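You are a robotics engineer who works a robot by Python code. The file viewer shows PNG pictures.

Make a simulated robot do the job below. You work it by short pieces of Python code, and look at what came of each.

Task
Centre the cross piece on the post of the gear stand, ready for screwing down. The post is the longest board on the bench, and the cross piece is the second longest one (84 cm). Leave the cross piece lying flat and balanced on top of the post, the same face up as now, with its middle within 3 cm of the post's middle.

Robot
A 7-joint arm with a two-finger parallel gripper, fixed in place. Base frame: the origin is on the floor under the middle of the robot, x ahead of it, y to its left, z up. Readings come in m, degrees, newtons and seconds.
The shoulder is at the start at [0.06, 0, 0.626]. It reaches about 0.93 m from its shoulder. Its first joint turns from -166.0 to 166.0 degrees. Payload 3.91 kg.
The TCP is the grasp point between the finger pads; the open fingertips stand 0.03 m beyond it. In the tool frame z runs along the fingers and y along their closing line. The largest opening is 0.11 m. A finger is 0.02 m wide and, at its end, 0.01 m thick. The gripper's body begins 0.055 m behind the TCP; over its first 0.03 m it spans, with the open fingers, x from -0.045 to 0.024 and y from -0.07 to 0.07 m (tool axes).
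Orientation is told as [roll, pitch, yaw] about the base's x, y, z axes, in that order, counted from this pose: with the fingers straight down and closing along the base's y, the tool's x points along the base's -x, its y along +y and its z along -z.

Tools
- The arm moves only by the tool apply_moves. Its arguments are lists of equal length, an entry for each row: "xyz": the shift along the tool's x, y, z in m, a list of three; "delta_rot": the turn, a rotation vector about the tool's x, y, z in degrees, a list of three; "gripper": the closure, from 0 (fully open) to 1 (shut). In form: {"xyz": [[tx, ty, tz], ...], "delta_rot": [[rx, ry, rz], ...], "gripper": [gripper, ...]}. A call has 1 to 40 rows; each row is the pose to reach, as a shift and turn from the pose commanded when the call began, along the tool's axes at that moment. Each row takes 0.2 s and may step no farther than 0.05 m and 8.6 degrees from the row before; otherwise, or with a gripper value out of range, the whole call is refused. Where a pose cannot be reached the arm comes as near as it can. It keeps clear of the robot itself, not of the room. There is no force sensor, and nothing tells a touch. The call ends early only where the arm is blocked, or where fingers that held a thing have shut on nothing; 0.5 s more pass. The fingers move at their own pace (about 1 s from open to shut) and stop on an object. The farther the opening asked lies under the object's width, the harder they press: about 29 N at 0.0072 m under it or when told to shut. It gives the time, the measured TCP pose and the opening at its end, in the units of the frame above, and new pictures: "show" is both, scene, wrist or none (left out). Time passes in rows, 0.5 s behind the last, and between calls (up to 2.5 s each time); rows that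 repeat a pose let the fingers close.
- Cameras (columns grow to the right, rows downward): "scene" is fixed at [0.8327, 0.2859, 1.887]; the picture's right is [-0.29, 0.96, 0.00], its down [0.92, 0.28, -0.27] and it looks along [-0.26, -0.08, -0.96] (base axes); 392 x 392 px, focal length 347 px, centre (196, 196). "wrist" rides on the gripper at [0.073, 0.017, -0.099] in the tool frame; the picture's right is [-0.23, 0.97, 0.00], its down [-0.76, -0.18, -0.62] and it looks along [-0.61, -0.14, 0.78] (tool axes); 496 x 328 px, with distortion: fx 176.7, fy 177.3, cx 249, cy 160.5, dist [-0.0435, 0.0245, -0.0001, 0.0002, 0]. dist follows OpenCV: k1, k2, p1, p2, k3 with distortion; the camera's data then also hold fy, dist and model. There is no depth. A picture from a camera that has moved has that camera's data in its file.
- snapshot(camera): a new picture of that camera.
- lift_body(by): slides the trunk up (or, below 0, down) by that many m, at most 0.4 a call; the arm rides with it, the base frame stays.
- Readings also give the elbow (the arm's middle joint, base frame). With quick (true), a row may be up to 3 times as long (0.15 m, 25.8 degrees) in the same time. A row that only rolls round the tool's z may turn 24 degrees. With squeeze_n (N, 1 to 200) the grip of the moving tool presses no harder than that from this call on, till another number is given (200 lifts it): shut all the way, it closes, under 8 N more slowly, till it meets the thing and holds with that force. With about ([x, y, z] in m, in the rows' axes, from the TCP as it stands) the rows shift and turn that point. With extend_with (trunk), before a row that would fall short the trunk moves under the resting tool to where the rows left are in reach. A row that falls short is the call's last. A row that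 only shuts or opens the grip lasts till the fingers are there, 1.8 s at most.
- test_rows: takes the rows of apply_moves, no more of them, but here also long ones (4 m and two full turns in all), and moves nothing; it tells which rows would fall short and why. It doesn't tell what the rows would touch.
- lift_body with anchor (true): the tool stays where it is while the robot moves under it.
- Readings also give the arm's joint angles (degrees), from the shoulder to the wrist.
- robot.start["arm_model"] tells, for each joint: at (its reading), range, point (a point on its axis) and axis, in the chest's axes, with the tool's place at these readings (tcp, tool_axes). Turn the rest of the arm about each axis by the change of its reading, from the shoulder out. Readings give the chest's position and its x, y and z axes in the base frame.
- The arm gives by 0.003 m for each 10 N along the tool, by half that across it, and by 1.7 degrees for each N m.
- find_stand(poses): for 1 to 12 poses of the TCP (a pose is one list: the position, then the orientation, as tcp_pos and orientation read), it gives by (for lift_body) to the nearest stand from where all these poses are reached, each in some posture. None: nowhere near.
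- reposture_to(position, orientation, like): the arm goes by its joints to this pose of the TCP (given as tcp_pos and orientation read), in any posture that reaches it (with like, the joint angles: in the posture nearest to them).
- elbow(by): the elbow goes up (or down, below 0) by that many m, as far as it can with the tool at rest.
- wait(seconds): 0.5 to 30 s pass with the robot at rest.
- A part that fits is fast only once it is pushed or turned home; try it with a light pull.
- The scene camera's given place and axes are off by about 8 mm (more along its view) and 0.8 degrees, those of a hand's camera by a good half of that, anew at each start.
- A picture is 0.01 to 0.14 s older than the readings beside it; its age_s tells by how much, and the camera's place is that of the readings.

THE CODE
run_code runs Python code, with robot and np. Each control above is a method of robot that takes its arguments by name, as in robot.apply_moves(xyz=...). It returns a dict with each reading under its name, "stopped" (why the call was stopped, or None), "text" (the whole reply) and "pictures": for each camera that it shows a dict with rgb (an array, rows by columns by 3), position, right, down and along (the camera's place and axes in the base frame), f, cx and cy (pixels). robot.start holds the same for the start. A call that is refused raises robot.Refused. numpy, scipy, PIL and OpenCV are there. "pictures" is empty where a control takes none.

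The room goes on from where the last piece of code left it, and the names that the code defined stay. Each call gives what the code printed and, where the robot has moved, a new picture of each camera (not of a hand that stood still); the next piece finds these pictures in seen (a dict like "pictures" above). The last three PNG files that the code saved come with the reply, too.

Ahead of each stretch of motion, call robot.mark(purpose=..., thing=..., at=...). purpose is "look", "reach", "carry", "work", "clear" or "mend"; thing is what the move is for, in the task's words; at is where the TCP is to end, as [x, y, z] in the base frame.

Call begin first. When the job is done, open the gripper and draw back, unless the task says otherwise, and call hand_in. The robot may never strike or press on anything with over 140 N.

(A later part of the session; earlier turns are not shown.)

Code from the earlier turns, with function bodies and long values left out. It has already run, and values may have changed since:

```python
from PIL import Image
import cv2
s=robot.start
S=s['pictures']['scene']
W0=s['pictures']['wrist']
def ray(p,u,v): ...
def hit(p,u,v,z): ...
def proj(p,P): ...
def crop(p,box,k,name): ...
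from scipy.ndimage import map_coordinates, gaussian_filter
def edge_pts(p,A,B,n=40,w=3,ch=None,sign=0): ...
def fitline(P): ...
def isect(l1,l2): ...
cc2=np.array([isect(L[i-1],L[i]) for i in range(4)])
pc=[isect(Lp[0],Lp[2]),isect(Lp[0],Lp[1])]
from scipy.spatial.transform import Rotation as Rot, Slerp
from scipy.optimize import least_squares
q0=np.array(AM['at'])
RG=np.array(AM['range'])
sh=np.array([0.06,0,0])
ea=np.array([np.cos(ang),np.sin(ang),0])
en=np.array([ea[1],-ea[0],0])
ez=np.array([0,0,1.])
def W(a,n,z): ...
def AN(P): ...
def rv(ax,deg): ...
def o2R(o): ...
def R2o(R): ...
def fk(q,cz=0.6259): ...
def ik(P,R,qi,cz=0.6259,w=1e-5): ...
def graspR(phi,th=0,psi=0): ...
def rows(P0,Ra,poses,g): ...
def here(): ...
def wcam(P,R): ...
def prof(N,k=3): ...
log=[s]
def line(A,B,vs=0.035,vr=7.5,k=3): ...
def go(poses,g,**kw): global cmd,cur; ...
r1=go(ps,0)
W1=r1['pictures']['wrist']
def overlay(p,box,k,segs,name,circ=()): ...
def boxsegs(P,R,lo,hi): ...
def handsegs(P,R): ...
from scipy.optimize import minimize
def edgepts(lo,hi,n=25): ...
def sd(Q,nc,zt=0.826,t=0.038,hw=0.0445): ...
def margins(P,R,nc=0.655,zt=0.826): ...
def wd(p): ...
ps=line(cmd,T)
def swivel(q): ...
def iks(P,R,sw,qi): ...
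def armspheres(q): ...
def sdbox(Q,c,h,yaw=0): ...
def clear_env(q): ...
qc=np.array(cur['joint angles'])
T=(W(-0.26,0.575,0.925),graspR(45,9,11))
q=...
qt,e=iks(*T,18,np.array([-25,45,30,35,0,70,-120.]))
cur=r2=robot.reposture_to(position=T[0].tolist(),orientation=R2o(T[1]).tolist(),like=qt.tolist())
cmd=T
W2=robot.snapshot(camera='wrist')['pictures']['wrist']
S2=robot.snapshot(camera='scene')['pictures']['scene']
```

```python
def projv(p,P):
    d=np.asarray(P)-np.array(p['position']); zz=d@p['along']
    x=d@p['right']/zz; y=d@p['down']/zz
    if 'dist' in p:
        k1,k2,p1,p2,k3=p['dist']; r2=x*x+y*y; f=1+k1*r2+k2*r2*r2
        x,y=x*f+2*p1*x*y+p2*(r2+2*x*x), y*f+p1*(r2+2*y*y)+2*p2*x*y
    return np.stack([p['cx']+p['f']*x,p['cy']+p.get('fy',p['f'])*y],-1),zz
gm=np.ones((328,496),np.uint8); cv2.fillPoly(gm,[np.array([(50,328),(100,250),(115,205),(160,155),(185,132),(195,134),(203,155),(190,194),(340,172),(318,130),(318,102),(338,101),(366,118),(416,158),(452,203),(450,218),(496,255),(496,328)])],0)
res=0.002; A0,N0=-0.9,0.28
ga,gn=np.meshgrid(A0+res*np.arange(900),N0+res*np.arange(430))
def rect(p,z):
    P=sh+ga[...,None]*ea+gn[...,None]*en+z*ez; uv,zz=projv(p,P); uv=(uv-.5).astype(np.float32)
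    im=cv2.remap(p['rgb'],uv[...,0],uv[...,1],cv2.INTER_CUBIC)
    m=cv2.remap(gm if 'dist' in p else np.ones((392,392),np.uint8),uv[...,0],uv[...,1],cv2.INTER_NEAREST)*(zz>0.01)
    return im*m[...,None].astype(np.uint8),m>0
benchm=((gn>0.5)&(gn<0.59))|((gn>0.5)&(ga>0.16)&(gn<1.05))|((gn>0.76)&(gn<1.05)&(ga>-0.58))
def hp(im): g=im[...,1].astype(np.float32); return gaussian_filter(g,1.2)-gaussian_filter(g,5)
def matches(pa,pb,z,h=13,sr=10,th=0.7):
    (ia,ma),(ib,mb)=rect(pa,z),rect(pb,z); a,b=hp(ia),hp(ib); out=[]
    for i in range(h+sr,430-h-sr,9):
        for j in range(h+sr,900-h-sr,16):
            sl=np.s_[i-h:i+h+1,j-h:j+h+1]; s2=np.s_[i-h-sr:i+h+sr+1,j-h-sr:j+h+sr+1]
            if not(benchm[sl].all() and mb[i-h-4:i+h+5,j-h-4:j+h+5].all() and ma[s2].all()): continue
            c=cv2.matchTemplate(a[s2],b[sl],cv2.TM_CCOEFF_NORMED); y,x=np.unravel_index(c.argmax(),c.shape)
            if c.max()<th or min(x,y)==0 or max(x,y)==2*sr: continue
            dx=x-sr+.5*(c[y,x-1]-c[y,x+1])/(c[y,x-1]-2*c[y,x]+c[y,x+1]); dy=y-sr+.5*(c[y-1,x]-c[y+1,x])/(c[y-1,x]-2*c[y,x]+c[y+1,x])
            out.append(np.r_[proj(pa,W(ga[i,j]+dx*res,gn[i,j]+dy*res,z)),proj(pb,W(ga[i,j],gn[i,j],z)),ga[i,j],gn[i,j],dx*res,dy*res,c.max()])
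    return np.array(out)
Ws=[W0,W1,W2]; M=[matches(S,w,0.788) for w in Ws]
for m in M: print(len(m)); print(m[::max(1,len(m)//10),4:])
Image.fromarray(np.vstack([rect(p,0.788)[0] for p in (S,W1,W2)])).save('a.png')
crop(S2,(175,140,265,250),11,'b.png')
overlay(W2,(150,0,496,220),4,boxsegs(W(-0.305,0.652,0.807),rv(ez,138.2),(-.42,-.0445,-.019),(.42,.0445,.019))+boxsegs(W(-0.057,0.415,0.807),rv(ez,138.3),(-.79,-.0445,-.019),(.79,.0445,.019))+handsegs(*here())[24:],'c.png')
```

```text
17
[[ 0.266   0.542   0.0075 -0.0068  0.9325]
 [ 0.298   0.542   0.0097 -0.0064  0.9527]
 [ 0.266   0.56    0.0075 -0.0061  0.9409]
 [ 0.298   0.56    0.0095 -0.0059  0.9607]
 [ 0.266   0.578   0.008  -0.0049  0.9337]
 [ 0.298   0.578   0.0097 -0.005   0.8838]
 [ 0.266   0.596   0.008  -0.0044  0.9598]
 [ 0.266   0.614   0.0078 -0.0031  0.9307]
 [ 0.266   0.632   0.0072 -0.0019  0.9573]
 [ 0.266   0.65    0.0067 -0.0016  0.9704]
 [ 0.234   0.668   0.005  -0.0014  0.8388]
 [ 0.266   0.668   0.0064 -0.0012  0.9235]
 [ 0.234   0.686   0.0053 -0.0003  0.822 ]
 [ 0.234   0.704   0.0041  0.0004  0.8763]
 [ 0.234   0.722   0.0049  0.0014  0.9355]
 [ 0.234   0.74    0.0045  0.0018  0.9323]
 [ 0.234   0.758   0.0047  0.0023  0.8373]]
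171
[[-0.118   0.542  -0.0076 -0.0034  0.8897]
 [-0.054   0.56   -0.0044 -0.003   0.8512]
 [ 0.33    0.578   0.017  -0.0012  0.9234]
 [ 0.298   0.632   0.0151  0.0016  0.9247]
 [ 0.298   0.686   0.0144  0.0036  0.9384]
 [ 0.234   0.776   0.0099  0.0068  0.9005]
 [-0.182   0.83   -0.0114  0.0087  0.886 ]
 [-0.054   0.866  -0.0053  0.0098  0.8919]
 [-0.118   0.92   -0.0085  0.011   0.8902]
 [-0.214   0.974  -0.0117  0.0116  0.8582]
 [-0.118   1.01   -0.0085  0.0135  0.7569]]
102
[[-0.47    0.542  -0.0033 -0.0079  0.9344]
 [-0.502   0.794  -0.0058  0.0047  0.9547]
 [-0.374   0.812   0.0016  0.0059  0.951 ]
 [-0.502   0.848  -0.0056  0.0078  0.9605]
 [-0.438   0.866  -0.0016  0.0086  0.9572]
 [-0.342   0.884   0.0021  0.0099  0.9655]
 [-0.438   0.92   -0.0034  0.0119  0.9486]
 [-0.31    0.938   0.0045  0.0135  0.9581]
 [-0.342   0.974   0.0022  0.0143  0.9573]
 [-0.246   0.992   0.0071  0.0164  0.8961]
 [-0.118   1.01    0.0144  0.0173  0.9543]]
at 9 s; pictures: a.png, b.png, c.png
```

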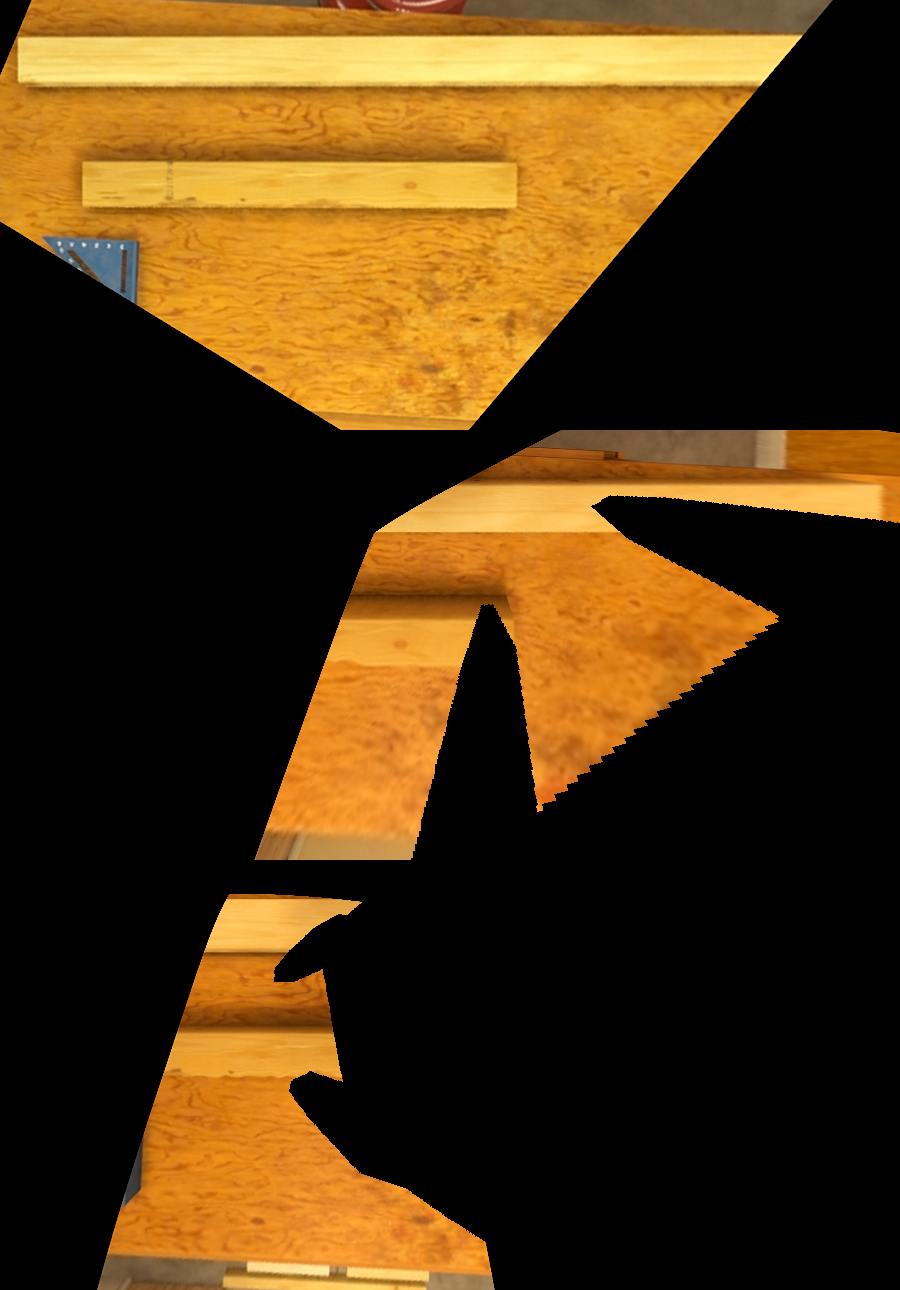

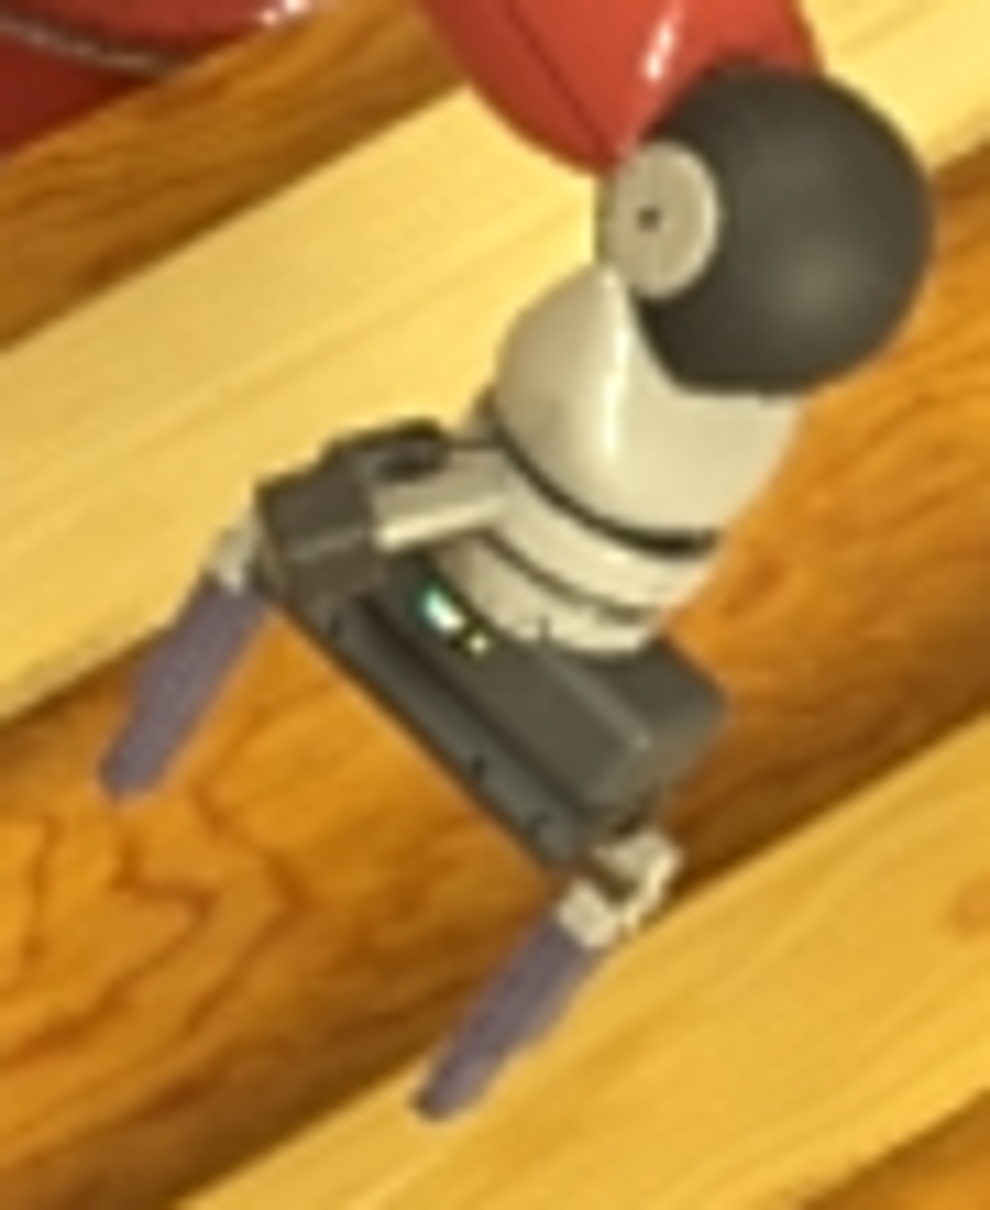

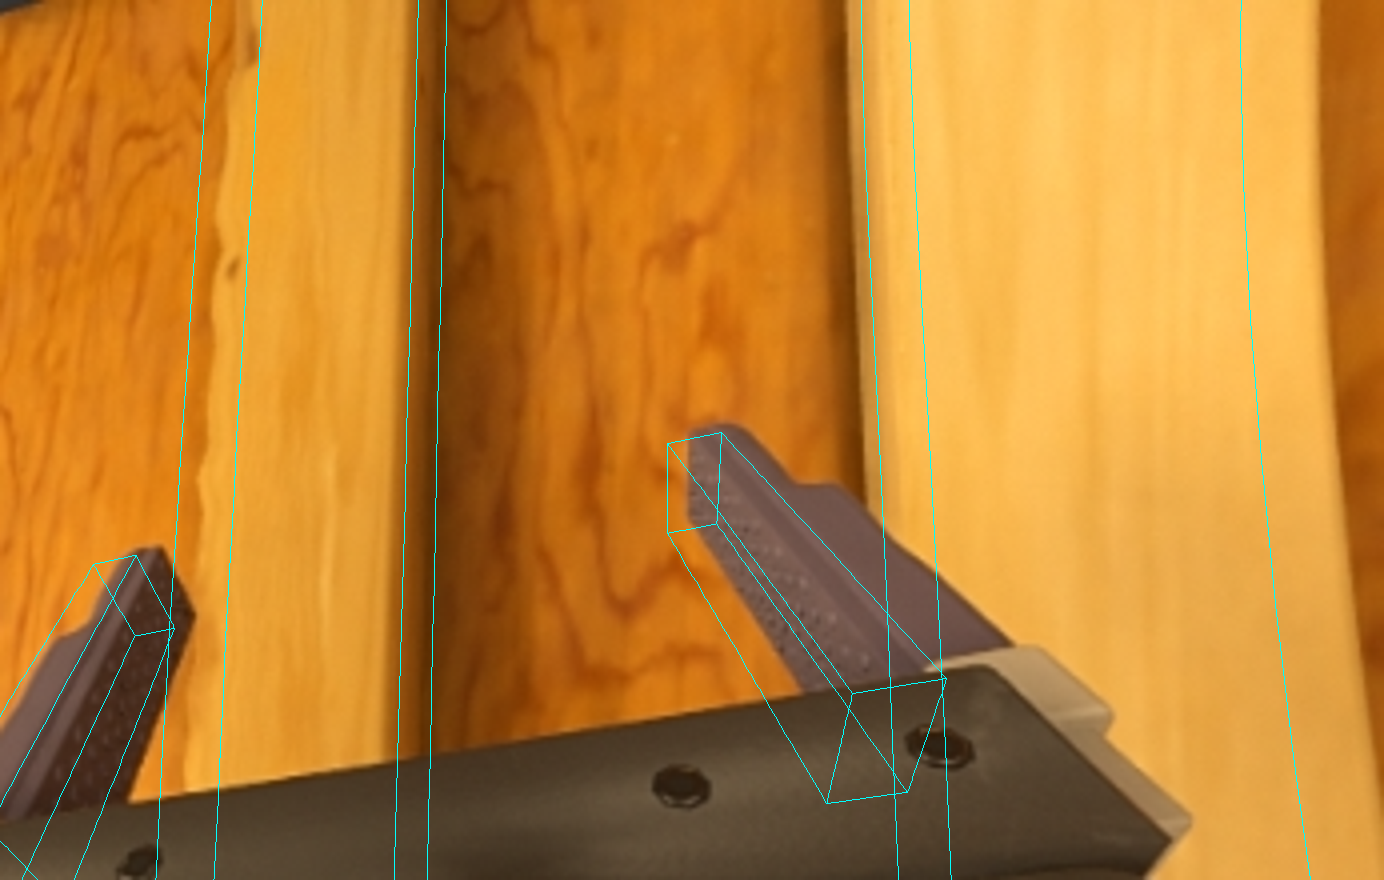

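```python
reads=[s,r1,r2]
def PR(r): return np.array(r['tcp_pos']),o2R(r['orientation'])
def adj(p,dt,dr):
    d=dict(p); Rm=Rot.from_rotvec(np.radians(dr)).as_matrix(); d['position']=np.array(p['position'])+dt
    for k in ('right','down','along'): d[k]=Rm@np.array(p[k])
    return d
def normxy(p,uv):
    uv=np.atleast_2d(np.array(uv,float))
    if 'dist' in p:
        K=np.array([[p['f'],0,p['cx']],[0,p['fy'],p['cy']],[0,0,1]]); return cv2.undistortPointsIter(np.ascontiguousarray(uv[:,None,:]),K,np.array(p['dist']),None,None,(3,50,1e-10))[:,0]
    return (uv-[p['cx'],p['cy']])/p['f']
def rays(p,uv): xy=normxy(p,uv); return p['along']+xy[:,:1]*p['right']+xy[:,1:]*p['down']
def hits(p,uv,z): r=rays(p,uv); return p['position']+r*((z-p['position'][2])/r[:,2:3])
def Scam(x,p=None): return adj(S if p is None else p,x[0:3],x[3:6])
def Wcam(x,p,r,i=None):
    R=PR(r)[1]; d=adj(p,R@x[6:9],R@x[9:12])
    return d if i is None else adj(d,x[20+6*i:23+6*i],x[23+6*i:26+6*i])
ftip=np.array([(322.5,107.9),(322.1,129.0),(190.4,136.0),(199,153.75)])
caps={0:(235+571/12,211/12),1:(240,59.8),2:(175+650/11,140+216/11)}
stips=[(2,1,(175+116/11,140+790/11)),(2,-1,(175+432/11,140+1112/11))]
knots=[(1,(794/3,665/3),(308/3,404/3)),(2,(539.5/3,857/3),(150+233/4,267/4))]
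def resid(x,verbose=False):
    Sc=Scam(x); zb,zt=x[12],x[13]; out={}
    out['prior']=np.r_[x[0:3]/[.008,.008,.014],x[3:6]/.7,x[6:9]/.004,x[9:12]/.45,(zt-zb-.038)/.002,(x[15]-.03)/.001,(x[16]-.01)/.001]
    for i,(w,r,m) in enumerate(zip(Ws,reads,M)):
        Wc=Wcam(x,w,r,i); out['n%d'%i]=np.r_[x[20+6*i:23+6*i]/.0007,x[23+6*i:26+6*i]/.12]
        if len(m): out['m%d'%i]=((projv(Sc,hits(Wc,m[:,2:4],zb))[0]-m[:,:2])/0.35).ravel()
    for j,(i,us,uw) in enumerate(knots): out['k%d'%j]=((projv(Sc,hits(Wcam(x,Ws[i],reads[i],i),uw,zt))[0]-us)/0.5).ravel()
    P,R=PR(s); F=np.array([(x[16],.055,x[15]),(-x[16],.055,x[15]),(x[16],-.055,x[15]),(-x[16],-.055,x[15])])
    out['ft']=((projv(Wcam(x,W0,s),P+F@R.T)[0]-ftip)/0.7).ravel()
    for i,uv in caps.items():
        P,R=PR(reads[i]); out['cap%d'%i]=(projv(Sc,P-0.205*R[:,2]+x[14]*AX6[i])[0]-uv)/0.7
    for i,sg,uv in stips:
        P,R=PR(reads[i]); out['st%d%d'%(i,sg)]=(projv(Sc,P+R@[.009,sg*.06,.03])[0]-uv)/0.8
    C=hits(Sc,cc2,zt); out['len']=np.array([(np.linalg.norm(C[2]+C[3]-C[0]-C[1])/2-0.841)/0.003])
    if verbose:
        for k,v in out.items(): print(k,v.round(1) if len(v)<20 else (len(v),v.std().round(2)))
    return np.concatenate(list(out.values()))
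AX6=[fk(np.array(r['joint angles']))[3][5] for r in reads]
X=np.zeros(20+6*len(Ws)); X[12:17]=[.795,.833,-.043,.03,.01]
for it in range(3):
    sol=least_squares(resid,X,loss='soft_l1',x_scale='jac'); X=sol.x
    if it<2: M=[matches(Scam(X),Wcam(X,w,r,i),X[12],sr=5,th=0.8) for i,(w,r) in enumerate(zip(Ws,reads))]
resid(X,True); print(X[:17]); print(np.sqrt(np.diag(np.linalg.pinv(sol.jac.T@sol.jac)))[:17])
Sc=Scam(X); zb,zt=X[12:14]
print('cross',AN(hits(Sc,cc2,zt)),AN(hits(Sc,cc2,zt)).mean(0)); print('post near end',AN(hits(Sc,pc,zt)))
pend=[(380+742/12,105+522/12),(380+355/12,105+672/12)]
print('post far end',AN(hits(Wcam(X,W1,r1,1),pend,zt)))
```

```text
prior [-0.7  0.6 -0.4  0.1 -1.5 -0.2  0.3 -1.3 -0.9  0.1  0.4  0.6 -0.1 -0.9 -0.5]
n0 [ 0.2  0.2  0.1  0.1 -0.  -0.1]
m0 (38, np.float64(0.16))
n1 [-0.3 -0.8  0.9 -0.4  0.1 -0.1]
m1 (366, np.float64(0.3))
n2 [-0.2 -0.3 -0.8 -0.1  0.8  0.1]
m2 (214, np.float64(0.13))
k0 [-0.7  0.2]
k1 [-0.1 -0.2]
ft [-0.4 -0.2 -0.4  0.3 -0.2  0.   0.1 -0.4]
cap0 [-0.1 -0.2]
cap1 [-1.1 -0.2]
cap2 [ 0.4 -0.3]
st21 [-0.6 -0.6]
st2-1 [-1.  -0.5]
len [0.]
[-0.0057  0.0045 -0.005   0.0646 -1.0418 -0.1324  0.0013 -0.0051 -0.0034  0.0315  0.163   0.2671  0.7775  0.8154 -0.0397  0.0291  0.0095]
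[0.0023 0.0029 0.0025 0.1418 0.1306 0.1158 0.0005 0.0004 0.001  0.0868 0.0947 0.1185 0.0013 0.0014 0.0018 0.0011 0.0003]
cross [[-0.7329  0.6181  0.8154]
 [-0.7335  0.7065  0.8154]
 [ 0.1075  0.7116  0.8154]
 [ 0.1082  0.6228  0.8154]] [-0.3127  0.6648  0.8154]
post near end [[-0.8574  0.3763  0.8154]
 [-0.8578  0.4715  0.8154]]
post far end [[0.7729 0.3836 0.8154]
 [0.7722 0.4678 0.8154]]
at 9 s; pictures: none, as the robot has not moved
```

```python
CA,CN,CY=-0.3127,0.6650,138.3-0.33
PA,PN,PY=-0.0425,0.4238,138.3-0.17
hb=np.array([.42,.0445,.019]); hpst=np.array([.815,.0445,.019])
crossS=boxsegs(W(CA,CN,zb+.019),rv(ez,CY),-hb,hb); postS=boxsegs(W(PA,PN,zb+.019),rv(ez,PY),-hpst,hpst)
overlay(Wcam(X,W2,r2,2),(150,0,496,220),4,crossS+postS+handsegs(*here())[24:],'a.png')
overlay(Wcam(X,W1,r1,1),(0,0,496,220),3,crossS+postS,'b.png')
print('bench edge',AN(hits(Sc,np.array([(0,725),(480,483),(700,375),(1100,178)])/3,zb)),'square',AN(hits(Sc,np.array([(400,1049),(218,1153)])/3,zb+.01)))
def clear_env(q):
    C,r=armspheres(q)
    return round(float((sdbox(C,W(PA,PN,zb+.019),hpst,PY)-r).min()),3), round(float((sdbox(C,W(-0.12,0.718,zb-.07),[1.2,.4,.07],138.3-3.3)-r).min()),3)
for reach in (0.716,0.710):
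 for fa in (-0.31,-0.27):
  for phm in (44,47,50):
    def con(x):
        m=margins(W(*(x[3:6]/100)),graspR(*x[:3]*5),CN,zt); t=x[6]/100
        return 100*np.array([m['bench']-t,m['near']-t,m['far']-t,m['body']-t,m['overlap']-0.012-t,reach-m['reach'],fa-m['fa']])
    r=minimize(lambda x:-x[6],[8,1.6,2,-28,66,82,0],constraints={'type':'ineq','fun':con},bounds=[(0,phm/5)]+[(None,None)]*6,method='SLSQP')
    x=r.x; print(reach,fa,(x[:3]*5).round(1),x[3:6]/100,{k:round(float(v),4) for k,v in margins(W(*(x[3:6]/100)),graspR(*x[:3]*5),CN,zt).items()})
for ph in (30,35,40,45):
    print(ph,[(n,round(float(wd((W(CA+0.018*np.tan(np.radians(ph)),n,0.815),graspR(ph)))),3)) for n in (0.63,0.62,0.61,0.60,0.59,0.58,0.57)],{k:round(float(v),4) for k,v in margins(W(CA,CN,0.815),graspR(ph),CN,zt).items()})
```

```text
bench edge [[-0.8398  0.2744  0.7775]
 [-0.2687  0.3056  0.7775]
 [ 0.0153  0.3244  0.7775]
 [ 0.5754  0.3606  0.7775]] square [[-0.6295  0.7757  0.7875]
 [-0.8214  0.7653  0.7875]]
0.716 -0.31 [44.   7.9 12.5] [-0.3086  0.6607  0.819 ] {'bench': 0.0049, 'near': 0.0049, 'far': 0.0049, 'body': 0.0123, 'overlap': 0.0169, 'reach': 0.716, 'fa': -0.31, 'fn': 0.7208}
0.716 -0.31 [47.   7.1 10.6] [-0.3053  0.6615  0.8183] {'bench': 0.0057, 'near': 0.0057, 'far': 0.0057, 'body': 0.0084, 'overlap': 0.0177, 'reach': 0.716, 'fa': -0.31, 'fn': 0.7214}
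0.716 -0.31 [48.7  6.7  9.6] [-0.3035  0.662   0.8178] {'bench': 0.0061, 'near': 0.0061, 'far': 0.0061, 'body': 0.0061, 'overlap': 0.0181, 'reach': 0.716, 'fa': -0.31, 'fn': 0.7216}
0.716 -0.27 [44.   6.8 10.2] [-0.2663  0.6616  0.8191] {'bench': 0.006, 'near': 0.006, 'far': 0.006, 'body': 0.0134, 'overlap': 0.018, 'reach': 0.716, 'fa': -0.27, 'fn': 0.7211}
0.716 -0.27 [47.   6.1  8.5] [-0.2632  0.6623  0.8184] {'bench': 0.0067, 'near': 0.0067, 'far': 0.0067, 'body': 0.0094, 'overlap': 0.0187, 'reach': 0.716, 'fa': -0.27, 'fn': 0.7215}
0.716 -0.27 [48.6  5.7  7.6] [-0.2616  0.6626  0.8179] {'bench': 0.0071, 'near': 0.0071, 'far': 0.0071, 'body': 0.0071, 'overlap': 0.0191, 'reach': 0.716, 'fa': -0.27, 'fn': 0.7217}
0.71 -0.31 [44.   8.8 14.2] [-0.3103  0.6601  0.8189] {'bench': 0.0041, 'near': 0.0041, 'far': 0.0041, 'body': 0.0114, 'overlap': 0.0161, 'reach': 0.71, 'fa': -0.31, 'fn': 0.7204}
0.71 -0.31 [47.   8.  12.3] [-0.307   0.6609  0.8182] {'bench': 0.0049, 'near': 0.0049, 'far': 0.0049, 'body': 0.0076, 'overlap': 0.0169, 'reach': 0.71, 'fa': -0.31, 'fn': 0.7212}
0.71 -0.31 [48.7  7.5 11.3] [-0.3051  0.6614  0.8178] {'bench': 0.0053, 'near': 0.0053, 'far': 0.0053, 'body': 0.0053, 'overlap': 0.0173, 'reach': 0.71, 'fa': -0.31, 'fn': 0.7215}
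0.71 -0.27 [44.   7.6 11.8] [-0.2679  0.661   0.819 ] {'bench': 0.0052, 'near': 0.0052, 'far': 0.0052, 'body': 0.0127, 'overlap': 0.0172, 'reach': 0.71, 'fa': -0.27, 'fn': 0.7209}
0.71 -0.27 [47.   6.9 10.2] [-0.2648  0.6617  0.8183] {'bench': 0.0059, 'near': 0.0059, 'far': 0.0059, 'body': 0.0087, 'overlap': 0.0179, 'reach': 0.71, 'fa': -0.27, 'fn': 0.7214}
0.71 -0.27 [48.7  6.5  9.3] [-0.2631  0.6621  0.8179] {'bench': 0.0063, 'near': 0.0063, 'far': 0.0063, 'body': 0.0063, 'overlap': 0.0183, 'reach': 0.71, 'fa': -0.27, 'fn': 0.7216}
30 [(0.63, 0.756), (0.62, 0.747), (0.61, 0.739), (0.6, 0.731), (0.59, 0.723), (0.58, 0.715), (0.57, 0.707)] {'bench': 0.0066, 'near': 0.0105, 'far': 0.0105, 'body': 0.0307, 'overlap': 0.0314, 'reach': 0.7879, 'fa': -0.319, 'fn': 0.72}
35 [(0.63, 0.747), (0.62, 0.738), (0.61, 0.73), (0.6, 0.722), (0.59, 0.713), (0.58, 0.705), (0.57, 0.697)] {'bench': 0.0072, 'near': 0.0105, 'far': 0.0105, 'body': 0.0245, 'overlap': 0.0308, 'reach': 0.7795, 'fa': -0.3217, 'fn': 0.72}
40 [(0.63, 0.738), (0.62, 0.729), (0.61, 0.721), (0.6, 0.712), (0.59, 0.704), (0.58, 0.695), (0.57, 0.687)] {'bench': 0.0081, 'near': 0.0105, 'far': 0.0105, 'body': 0.0181, 'overlap': 0.0299, 'reach': 0.7712, 'fa': -0.3243, 'fn': 0.72}
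45 [(0.63, 0.729), (0.62, 0.72), (0.61, 0.711), (0.6, 0.703), (0.59, 0.694), (0.58, 0.686), (0.57, 0.677)] {'bench': 0.0093, 'near': 0.0105, 'far': 0.0105, 'body': 0.0116, 'overlap': 0.0287, 'reach': 0.7628, 'fa': -0.3268, 'fn': 0.72}
at 9 s; pictures: a.png, b.png
```

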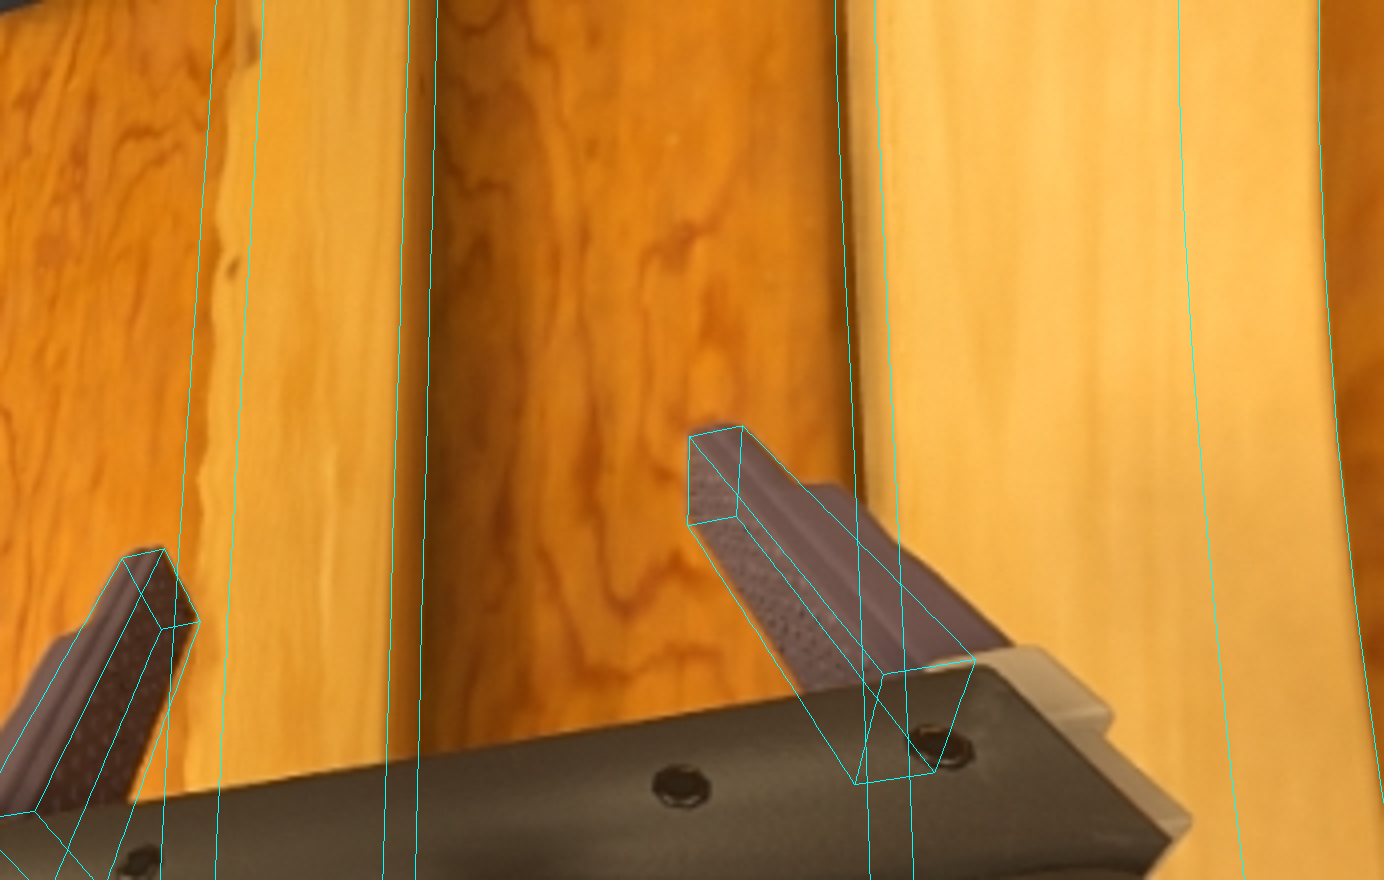

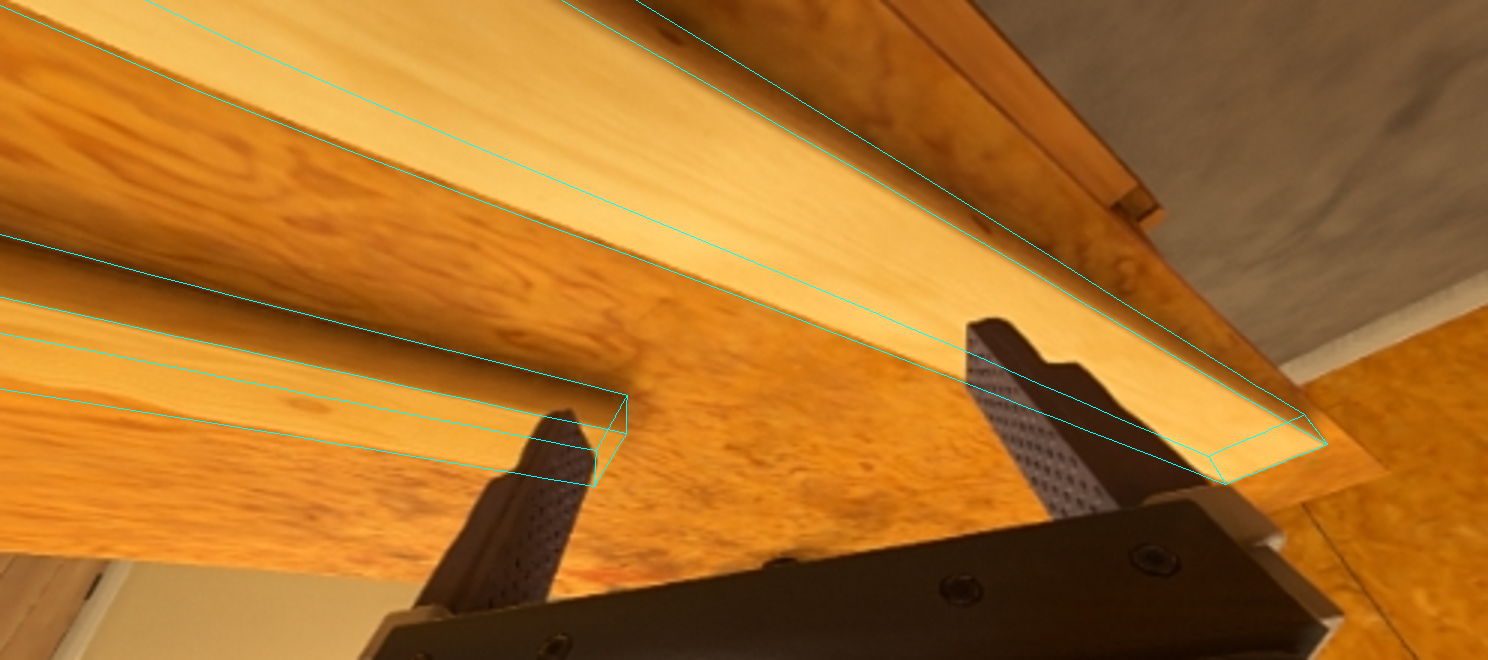

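```python
from scipy.interpolate import PchipInterpolator
def pose(v): return (W(*v[:3]),graspR(*v[3:6]))
def spl(ts,V,step=1): f=PchipInterpolator(ts,np.array(V,float)); return [f(t) for t in np.arange(ts[0]+step,ts[-1]+1e-6,step)]
v2=[-0.26,0.575,0.925,45,9,11]
vS=[-0.293,0.6617,0.8183,46.5,7.2,10.5]
tsD=[0,1,4,7,10,11]; VD=[v2,[-0.264,0.585,0.914,45.3,9.6,11],[-0.285,0.639,0.864,47,13,11.5],[-0.292,0.6595,0.837,47,12,11],[-0.293,0.6616,0.8205,46.6,7.8,10.5],vS]
q=np.array(cur['joint angles'])
for v in spl(tsD,VD):
    q,e=iks(*pose(v),25,q); print(v,{k:round(float(x),4) for k,x in margins(*pose(v),CN,zt).items()},q.round(0),clear_env(q))
print(robot.test_rows(**rows(*cmd,[pose(v) for v in spl(tsD,VD)],0))['text'])
```

```text
[-0.264  0.585  0.914 45.3    9.6   11.   ] {'bench': 0.0986, 'near': 0.1024, 'far': 0.0802, 'body': 0.116, 'overlap': -0.0802, 'reach': 0.6931, 'fa': -0.2675, 'fn': 0.6456} [ -19.   33.   38.   46.  -64.   85. -104.] (0.122, 0.125)
[-0.2708  0.6023  0.8979 45.9066 10.8132 11.1296] {'bench': 0.0815, 'near': 0.0778, 'far': 0.0656, 'body': 0.0953, 'overlap': -0.0656, 'reach': 0.6937, 'fa': -0.2745, 'fn': 0.6633} [ -19.   35.   36.   46.  -65.   82. -102.] (0.107, 0.113)
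[-0.2791  0.6233  0.8793 46.6422 12.2844 11.3704] {'bench': 0.0617, 'near': 0.0485, 'far': 0.0487, 'body': 0.0716, 'overlap': -0.0487, 'reach': 0.696, 'fa': -0.2829, 'fn': 0.6848} [ -21.   38.   35.   44.  -66.   79. -100.] (0.088, 0.095)
[-0.285  0.639  0.864 47.    13.    11.5  ] {'bench': 0.0458, 'near': 0.0268, 'far': 0.0343, 'body': 0.0525, 'overlap': -0.0343, 'reach': 0.6991, 'fa': -0.2889, 'fn': 0.7007} [ -22.   40.   34.   43.  -67.   78. -100.] (0.071, 0.078)
[-0.2882  0.6484  0.8533 47.     12.8604 11.4074] {'bench': 0.0353, 'near': 0.0155, 'far': 0.0235, 'body': 0.0404, 'overlap': -0.0235, 'reach': 0.7026, 'fa': -0.2922, 'fn': 0.7101} [ -23.   42.   33.   40.  -67.   77. -100.] (0.058, 0.064)
[-0.2907  0.6558  0.8444 47.     12.4986 11.2037] {'bench': 0.0267, 'near': 0.0085, 'far': 0.0162, 'body': 0.0315, 'overlap': -0.0142, 'reach': 0.7062, 'fa': -0.2948, 'fn': 0.7174} [ -24.   44.   32.   38.  -67.   78. -101.] (0.047, 0.051)
[-0.292   0.6595  0.837  47.     12.     11.    ] {'bench': 0.0197, 'near': 0.0052, 'far': 0.013, 'body': 0.0244, 'overlap': -0.0062, 'reach': 0.7076, 'fa': -0.2963, 'fn': 0.7209} [ -24.   45.   31.   37.  -67.   78. -101.] (0.04, 0.044)
[-0.2925  0.6606  0.8303 46.9211 10.8468 10.7963] {'bench': 0.0141, 'near': 0.005, 'far': 0.0106, 'body': 0.0186, 'overlap': 0.0017, 'reach': 0.7089, 'fa': -0.297, 'fn': 0.7216} [ -25.   46.   31.   36.  -67.   79. -102.] (0.034, 0.038)
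[-0.2929  0.6613  0.8246 46.7533  9.1192 10.5926] {'bench': 0.0099, 'near': 0.0053, 'far': 0.0083, 'body': 0.014, 'overlap': 0.0094, 'reach': 0.7118, 'fa': -0.2975, 'fn': 0.7218} [ -26.   48.   30.   34.  -67.   80. -103.] (0.025, 0.028)
[-0.293   0.6616  0.8205 46.6     7.8    10.5   ] {'bench': 0.0071, 'near': 0.0055, 'far': 0.0068, 'body': 0.0109, 'overlap': 0.0149, 'reach': 0.7138, 'fa': -0.2977, 'fn': 0.7217} [ -26.   49.   30.   32.  -66.   81. -105.] (0.019, 0.021)
[-0.293   0.6617  0.8183 46.5     7.2    10.5   ] {'bench': 0.0055, 'near': 0.0056, 'far': 0.006, 'body': 0.0091, 'overlap': 0.0177, 'reach': 0.7145, 'fa': -0.2976, 'fn': 0.7215} [ -27.   49.   30.   31.  -66.   82. -106.] (0.016, 0.018)
every row is in reach
at 9 s; pictures: scene, wrist
```

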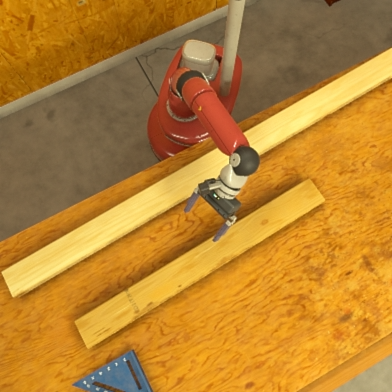

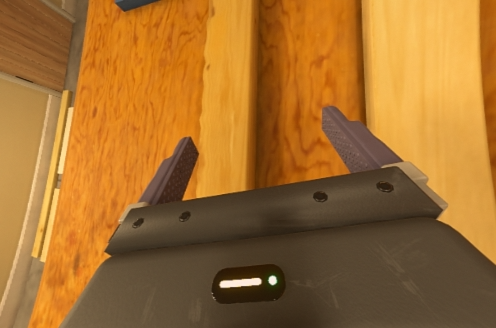

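```python
v3=[-0.285,0.6585,0.838,47,11.5,11]
V=spl([0,1,4,7,8],[v2,[-0.263,0.583,0.916,45.3,9.5,11],[-0.278,0.632,0.870,46.7,12,11.2],[-0.2845,0.6565,0.842,47,11.7,11],v3])
r3=go([pose(v) for v in V],0); W3=r3['pictures']['wrist']; q=np.array(cur['joint angles']); print(swivel(q),clear_env(q),margins(*here(),CN,zt))
overlay(Wcam(X,W3,r3),(130,0,476,220),4,crossS+postS+handsegs(*here())[24:],'a.png')
```

```text
time_s: 10.8
tcp_pos: [0.7102, 0.3026, 0.8373]
orientation: [-16.9, 48.0, 136.9]
opening: 0.1101
joint angles: [-27.2, 43.4, 23.2, 38.4, -60.4, 76.3, -101.3]
elbow: [0.3036, 0.1453, 0.8735]
joints allow a turn about the tool's z of: [280.0, -70.0]
trunk travel left (down, up): [-0.181, 0.009]
chest position: [0.0021, 0.0022, 0.6265]
chest axes: [[1.0, 0.0, -0.0028], [0.0, 1.0, -0.003], [0.0028, 0.003, 1.0]]
stopped None tcp [-0.2842  0.6585  0.8373] cmd [-0.285   0.6585  0.838 ] [-16.9909  47.9547 136.7351] elbow [-0.0852  0.2705  0.8735]
18.123745615543072 (0.048, 0.054) {'bench': np.float64(0.02057238692064356), 'near': np.float64(0.006573077405586089), 'far': np.float64(0.011812889109513752), 'body': np.float64(0.024995146385378048), 'overlap': np.float64(-0.005914515129313402), 'reach': np.float64(0.7064357146970175), 'fa': np.float64(-0.28842179438738635), 'fn': np.float64(0.7197255982660572)}
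at 11 s; pictures: scene, wrist, a.png
```

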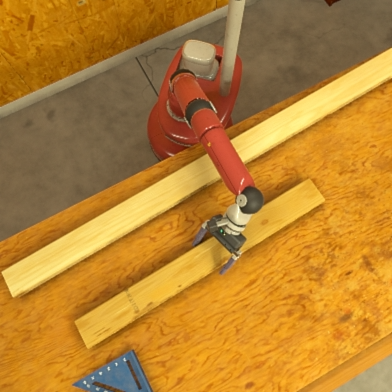

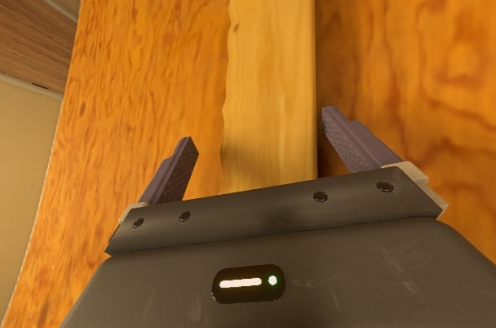

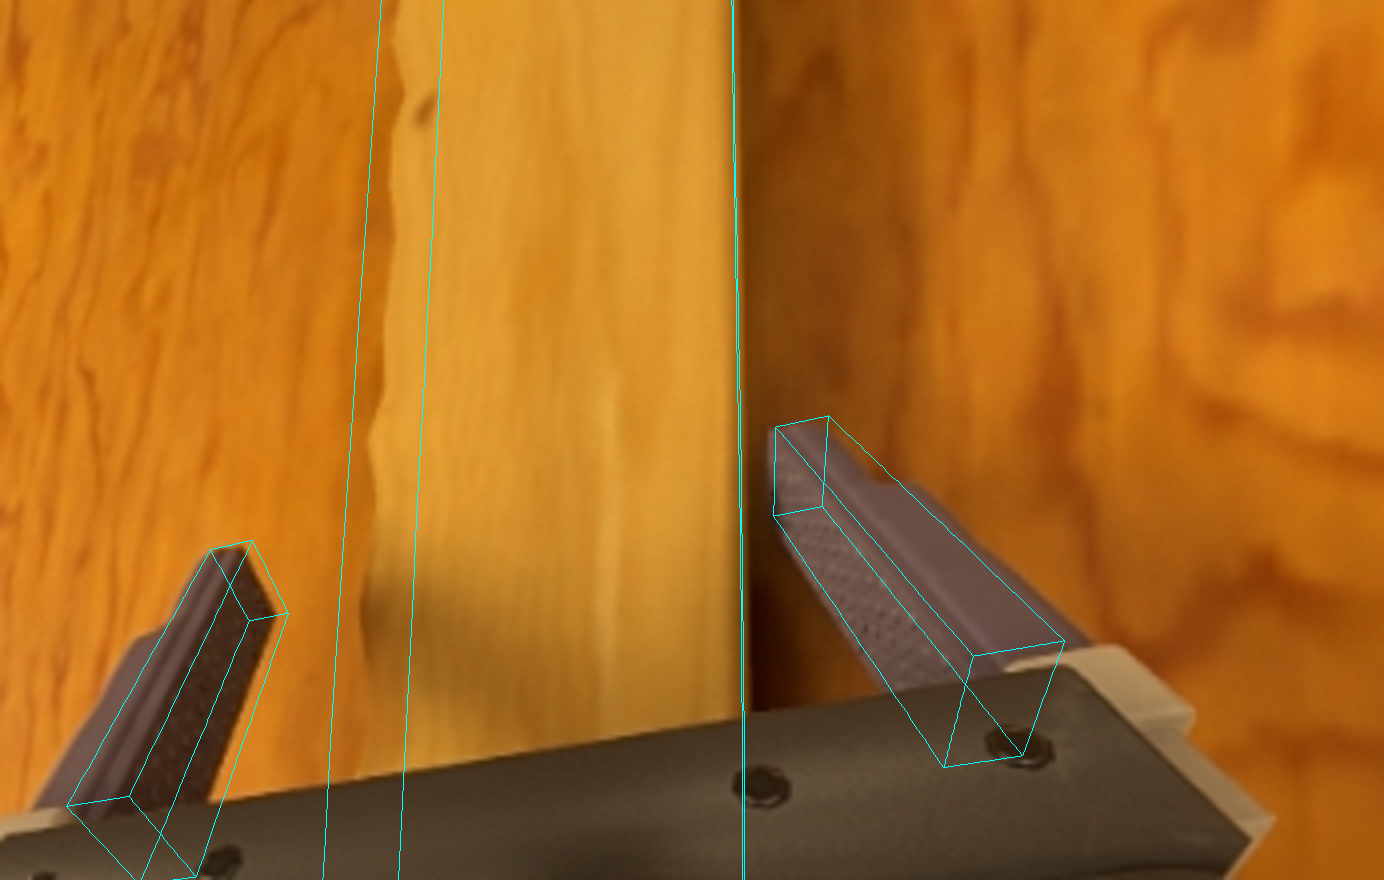

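```python
vS=[-0.289,0.6598,0.8183,46.3,7.2,10.5]
vP=[-0.272,0.582,0.8135,38,0,2.5]
V=spl([0,1,3,4],[v3,[-0.286,0.659,0.834,46.9,10.7,10.9],[-0.2888,0.6598,0.8205,46.5,7.7,10.5],vS])
V+=spl([0,1,3,5,8,9],[vS,[-0.2885,0.6555,0.817,45.8,6.4,10],[-0.2845,0.637,0.8142,43.5,3.5,8],[-0.279,0.614,0.8135,41,1.2,5.3],[-0.2727,0.585,0.8135,38.3,0.05,2.7],vP])
for v in V:
    q,e=iks(*pose(v),19,q); m=margins(*pose(v),min(CN,v[1]+0.005),zt); print(v,{k:round(float(m[k]),4) for k in ('bench','body','overlap','reach')},clear_env(q))
t=robot.test_rows(**rows(*cmd,[pose(v) for v in V],0))['text']; print(t)
assert t=='every row is in reach'
robot.mark(purpose='work',thing='cross piece: draw it into reach',at=pose(vP)[0].tolist())
r4=go([pose(v) for v in V],0); W4=r4['pictures']['wrist']; S4=r4['pictures']['scene']; q=np.array(cur['joint angles']); print(swivel(q),clear_env(q))
crop(S4,(0,0,392,392),3,'a.png'); crop(W4,(0,0,496,328),3,'b.png')
```

```text
[-0.286  0.659  0.834 46.9   10.7   10.9  ] {'bench': 0.0179, 'body': 0.0223, 'overlap': -0.0018, 'reach': 0.7081} (0.04, 0.044)
[-0.2876  0.6595  0.8268 46.7179  9.1253 10.6679] {'bench': 0.0122, 'body': 0.0163, 'overlap': 0.0071, 'reach': 0.7101} (0.032, 0.036)
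[-0.2888  0.6598  0.8205 46.5     7.7    10.5   ] {'bench': 0.0072, 'body': 0.011, 'overlap': 0.015, 'reach': 0.7119} (0.025, 0.029)
[-0.289   0.6598  0.8183 46.3     7.2    10.5   ] {'bench': 0.0054, 'body': 0.0094, 'overlap': 0.0178, 'reach': 0.7125} (0.023, 0.026)
[-0.2885  0.6555  0.817  45.8     6.4    10.    ] {'bench': 0.0048, 'body': 0.0092, 'overlap': 0.02, 'reach': 0.712} (0.024, 0.028)
[-0.2869  0.6474  0.8154 44.7825  5.0209  9.1265] {'bench': 0.0043, 'body': 0.0098, 'overlap': 0.0233, 'reach': 0.7111} (0.028, 0.032)
[-0.2845  0.637   0.8142 43.5     3.5     8.    ] {'bench': 0.0043, 'body': 0.0111, 'overlap': 0.0264, 'reach': 0.7096} (0.033, 0.038)
[-0.2818  0.6256  0.8137 42.215   2.178   6.6306] {'bench': 0.0049, 'body': 0.013, 'overlap': 0.0285, 'reach': 0.7075} (0.04, 0.045)
[-0.279   0.614   0.8135 41.      1.2     5.3   ] {'bench': 0.0055, 'body': 0.0148, 'overlap': 0.03, 'reach': 0.7043} (0.047, 0.055)
[-0.2765  0.6027  0.8135 39.9221  0.6549  4.2152] {'bench': 0.0059, 'body': 0.0165, 'overlap': 0.0307, 'reach': 0.6996} (0.056, 0.066)
[-0.2742  0.592   0.8135 38.9495  0.2508  3.2668] {'bench': 0.0062, 'body': 0.0179, 'overlap': 0.0313, 'reach': 0.6947} (0.065, 0.078)
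[-0.2727  0.585   0.8135 38.3     0.05    2.7   ] {'bench': 0.0063, 'body': 0.0188, 'overlap': 0.0316, 'reach': 0.6912} (0.07, 0.086)
[-0.272   0.582   0.8135 38.      0.      2.5   ] {'bench': 0.0063, 'body': 0.0192, 'overlap': 0.0317, 'reach': 0.6895} (0.072, 0.089)
every row is in reach
time_s: 13.8
tcp_pos: [0.6509, 0.2537, 0.8142]
orientation: [0.0, 38.3, 140.9]
opening: 0.1101
joint angles: [-23.2, 37.3, 24.2, 48.5, -52.0, 89.0, -101.5]
elbow: [0.2883, 0.1148, 0.9039]
joints allow a turn about the tool's z of: [280.0, -70.0]
trunk travel left (down, up): [-0.181, 0.009]
chest position: [0.0024, 0.0023, 0.6265]
chest axes: [[1.0, -0.0001, -0.0032], [0.0001, 1.0, -0.0032], [0.0032, 0.0032, 1.0]]
stopped None tcp [-0.2724  0.5825  0.8142] cmd [-0.272   0.582   0.8135] [  0.   38.  140.8] elbow [-0.0941  0.2376  0.9039]
16.843074651373605 (0.076, 0.094)
at 14 s; pictures: scene, wrist, a.png, b.png
```

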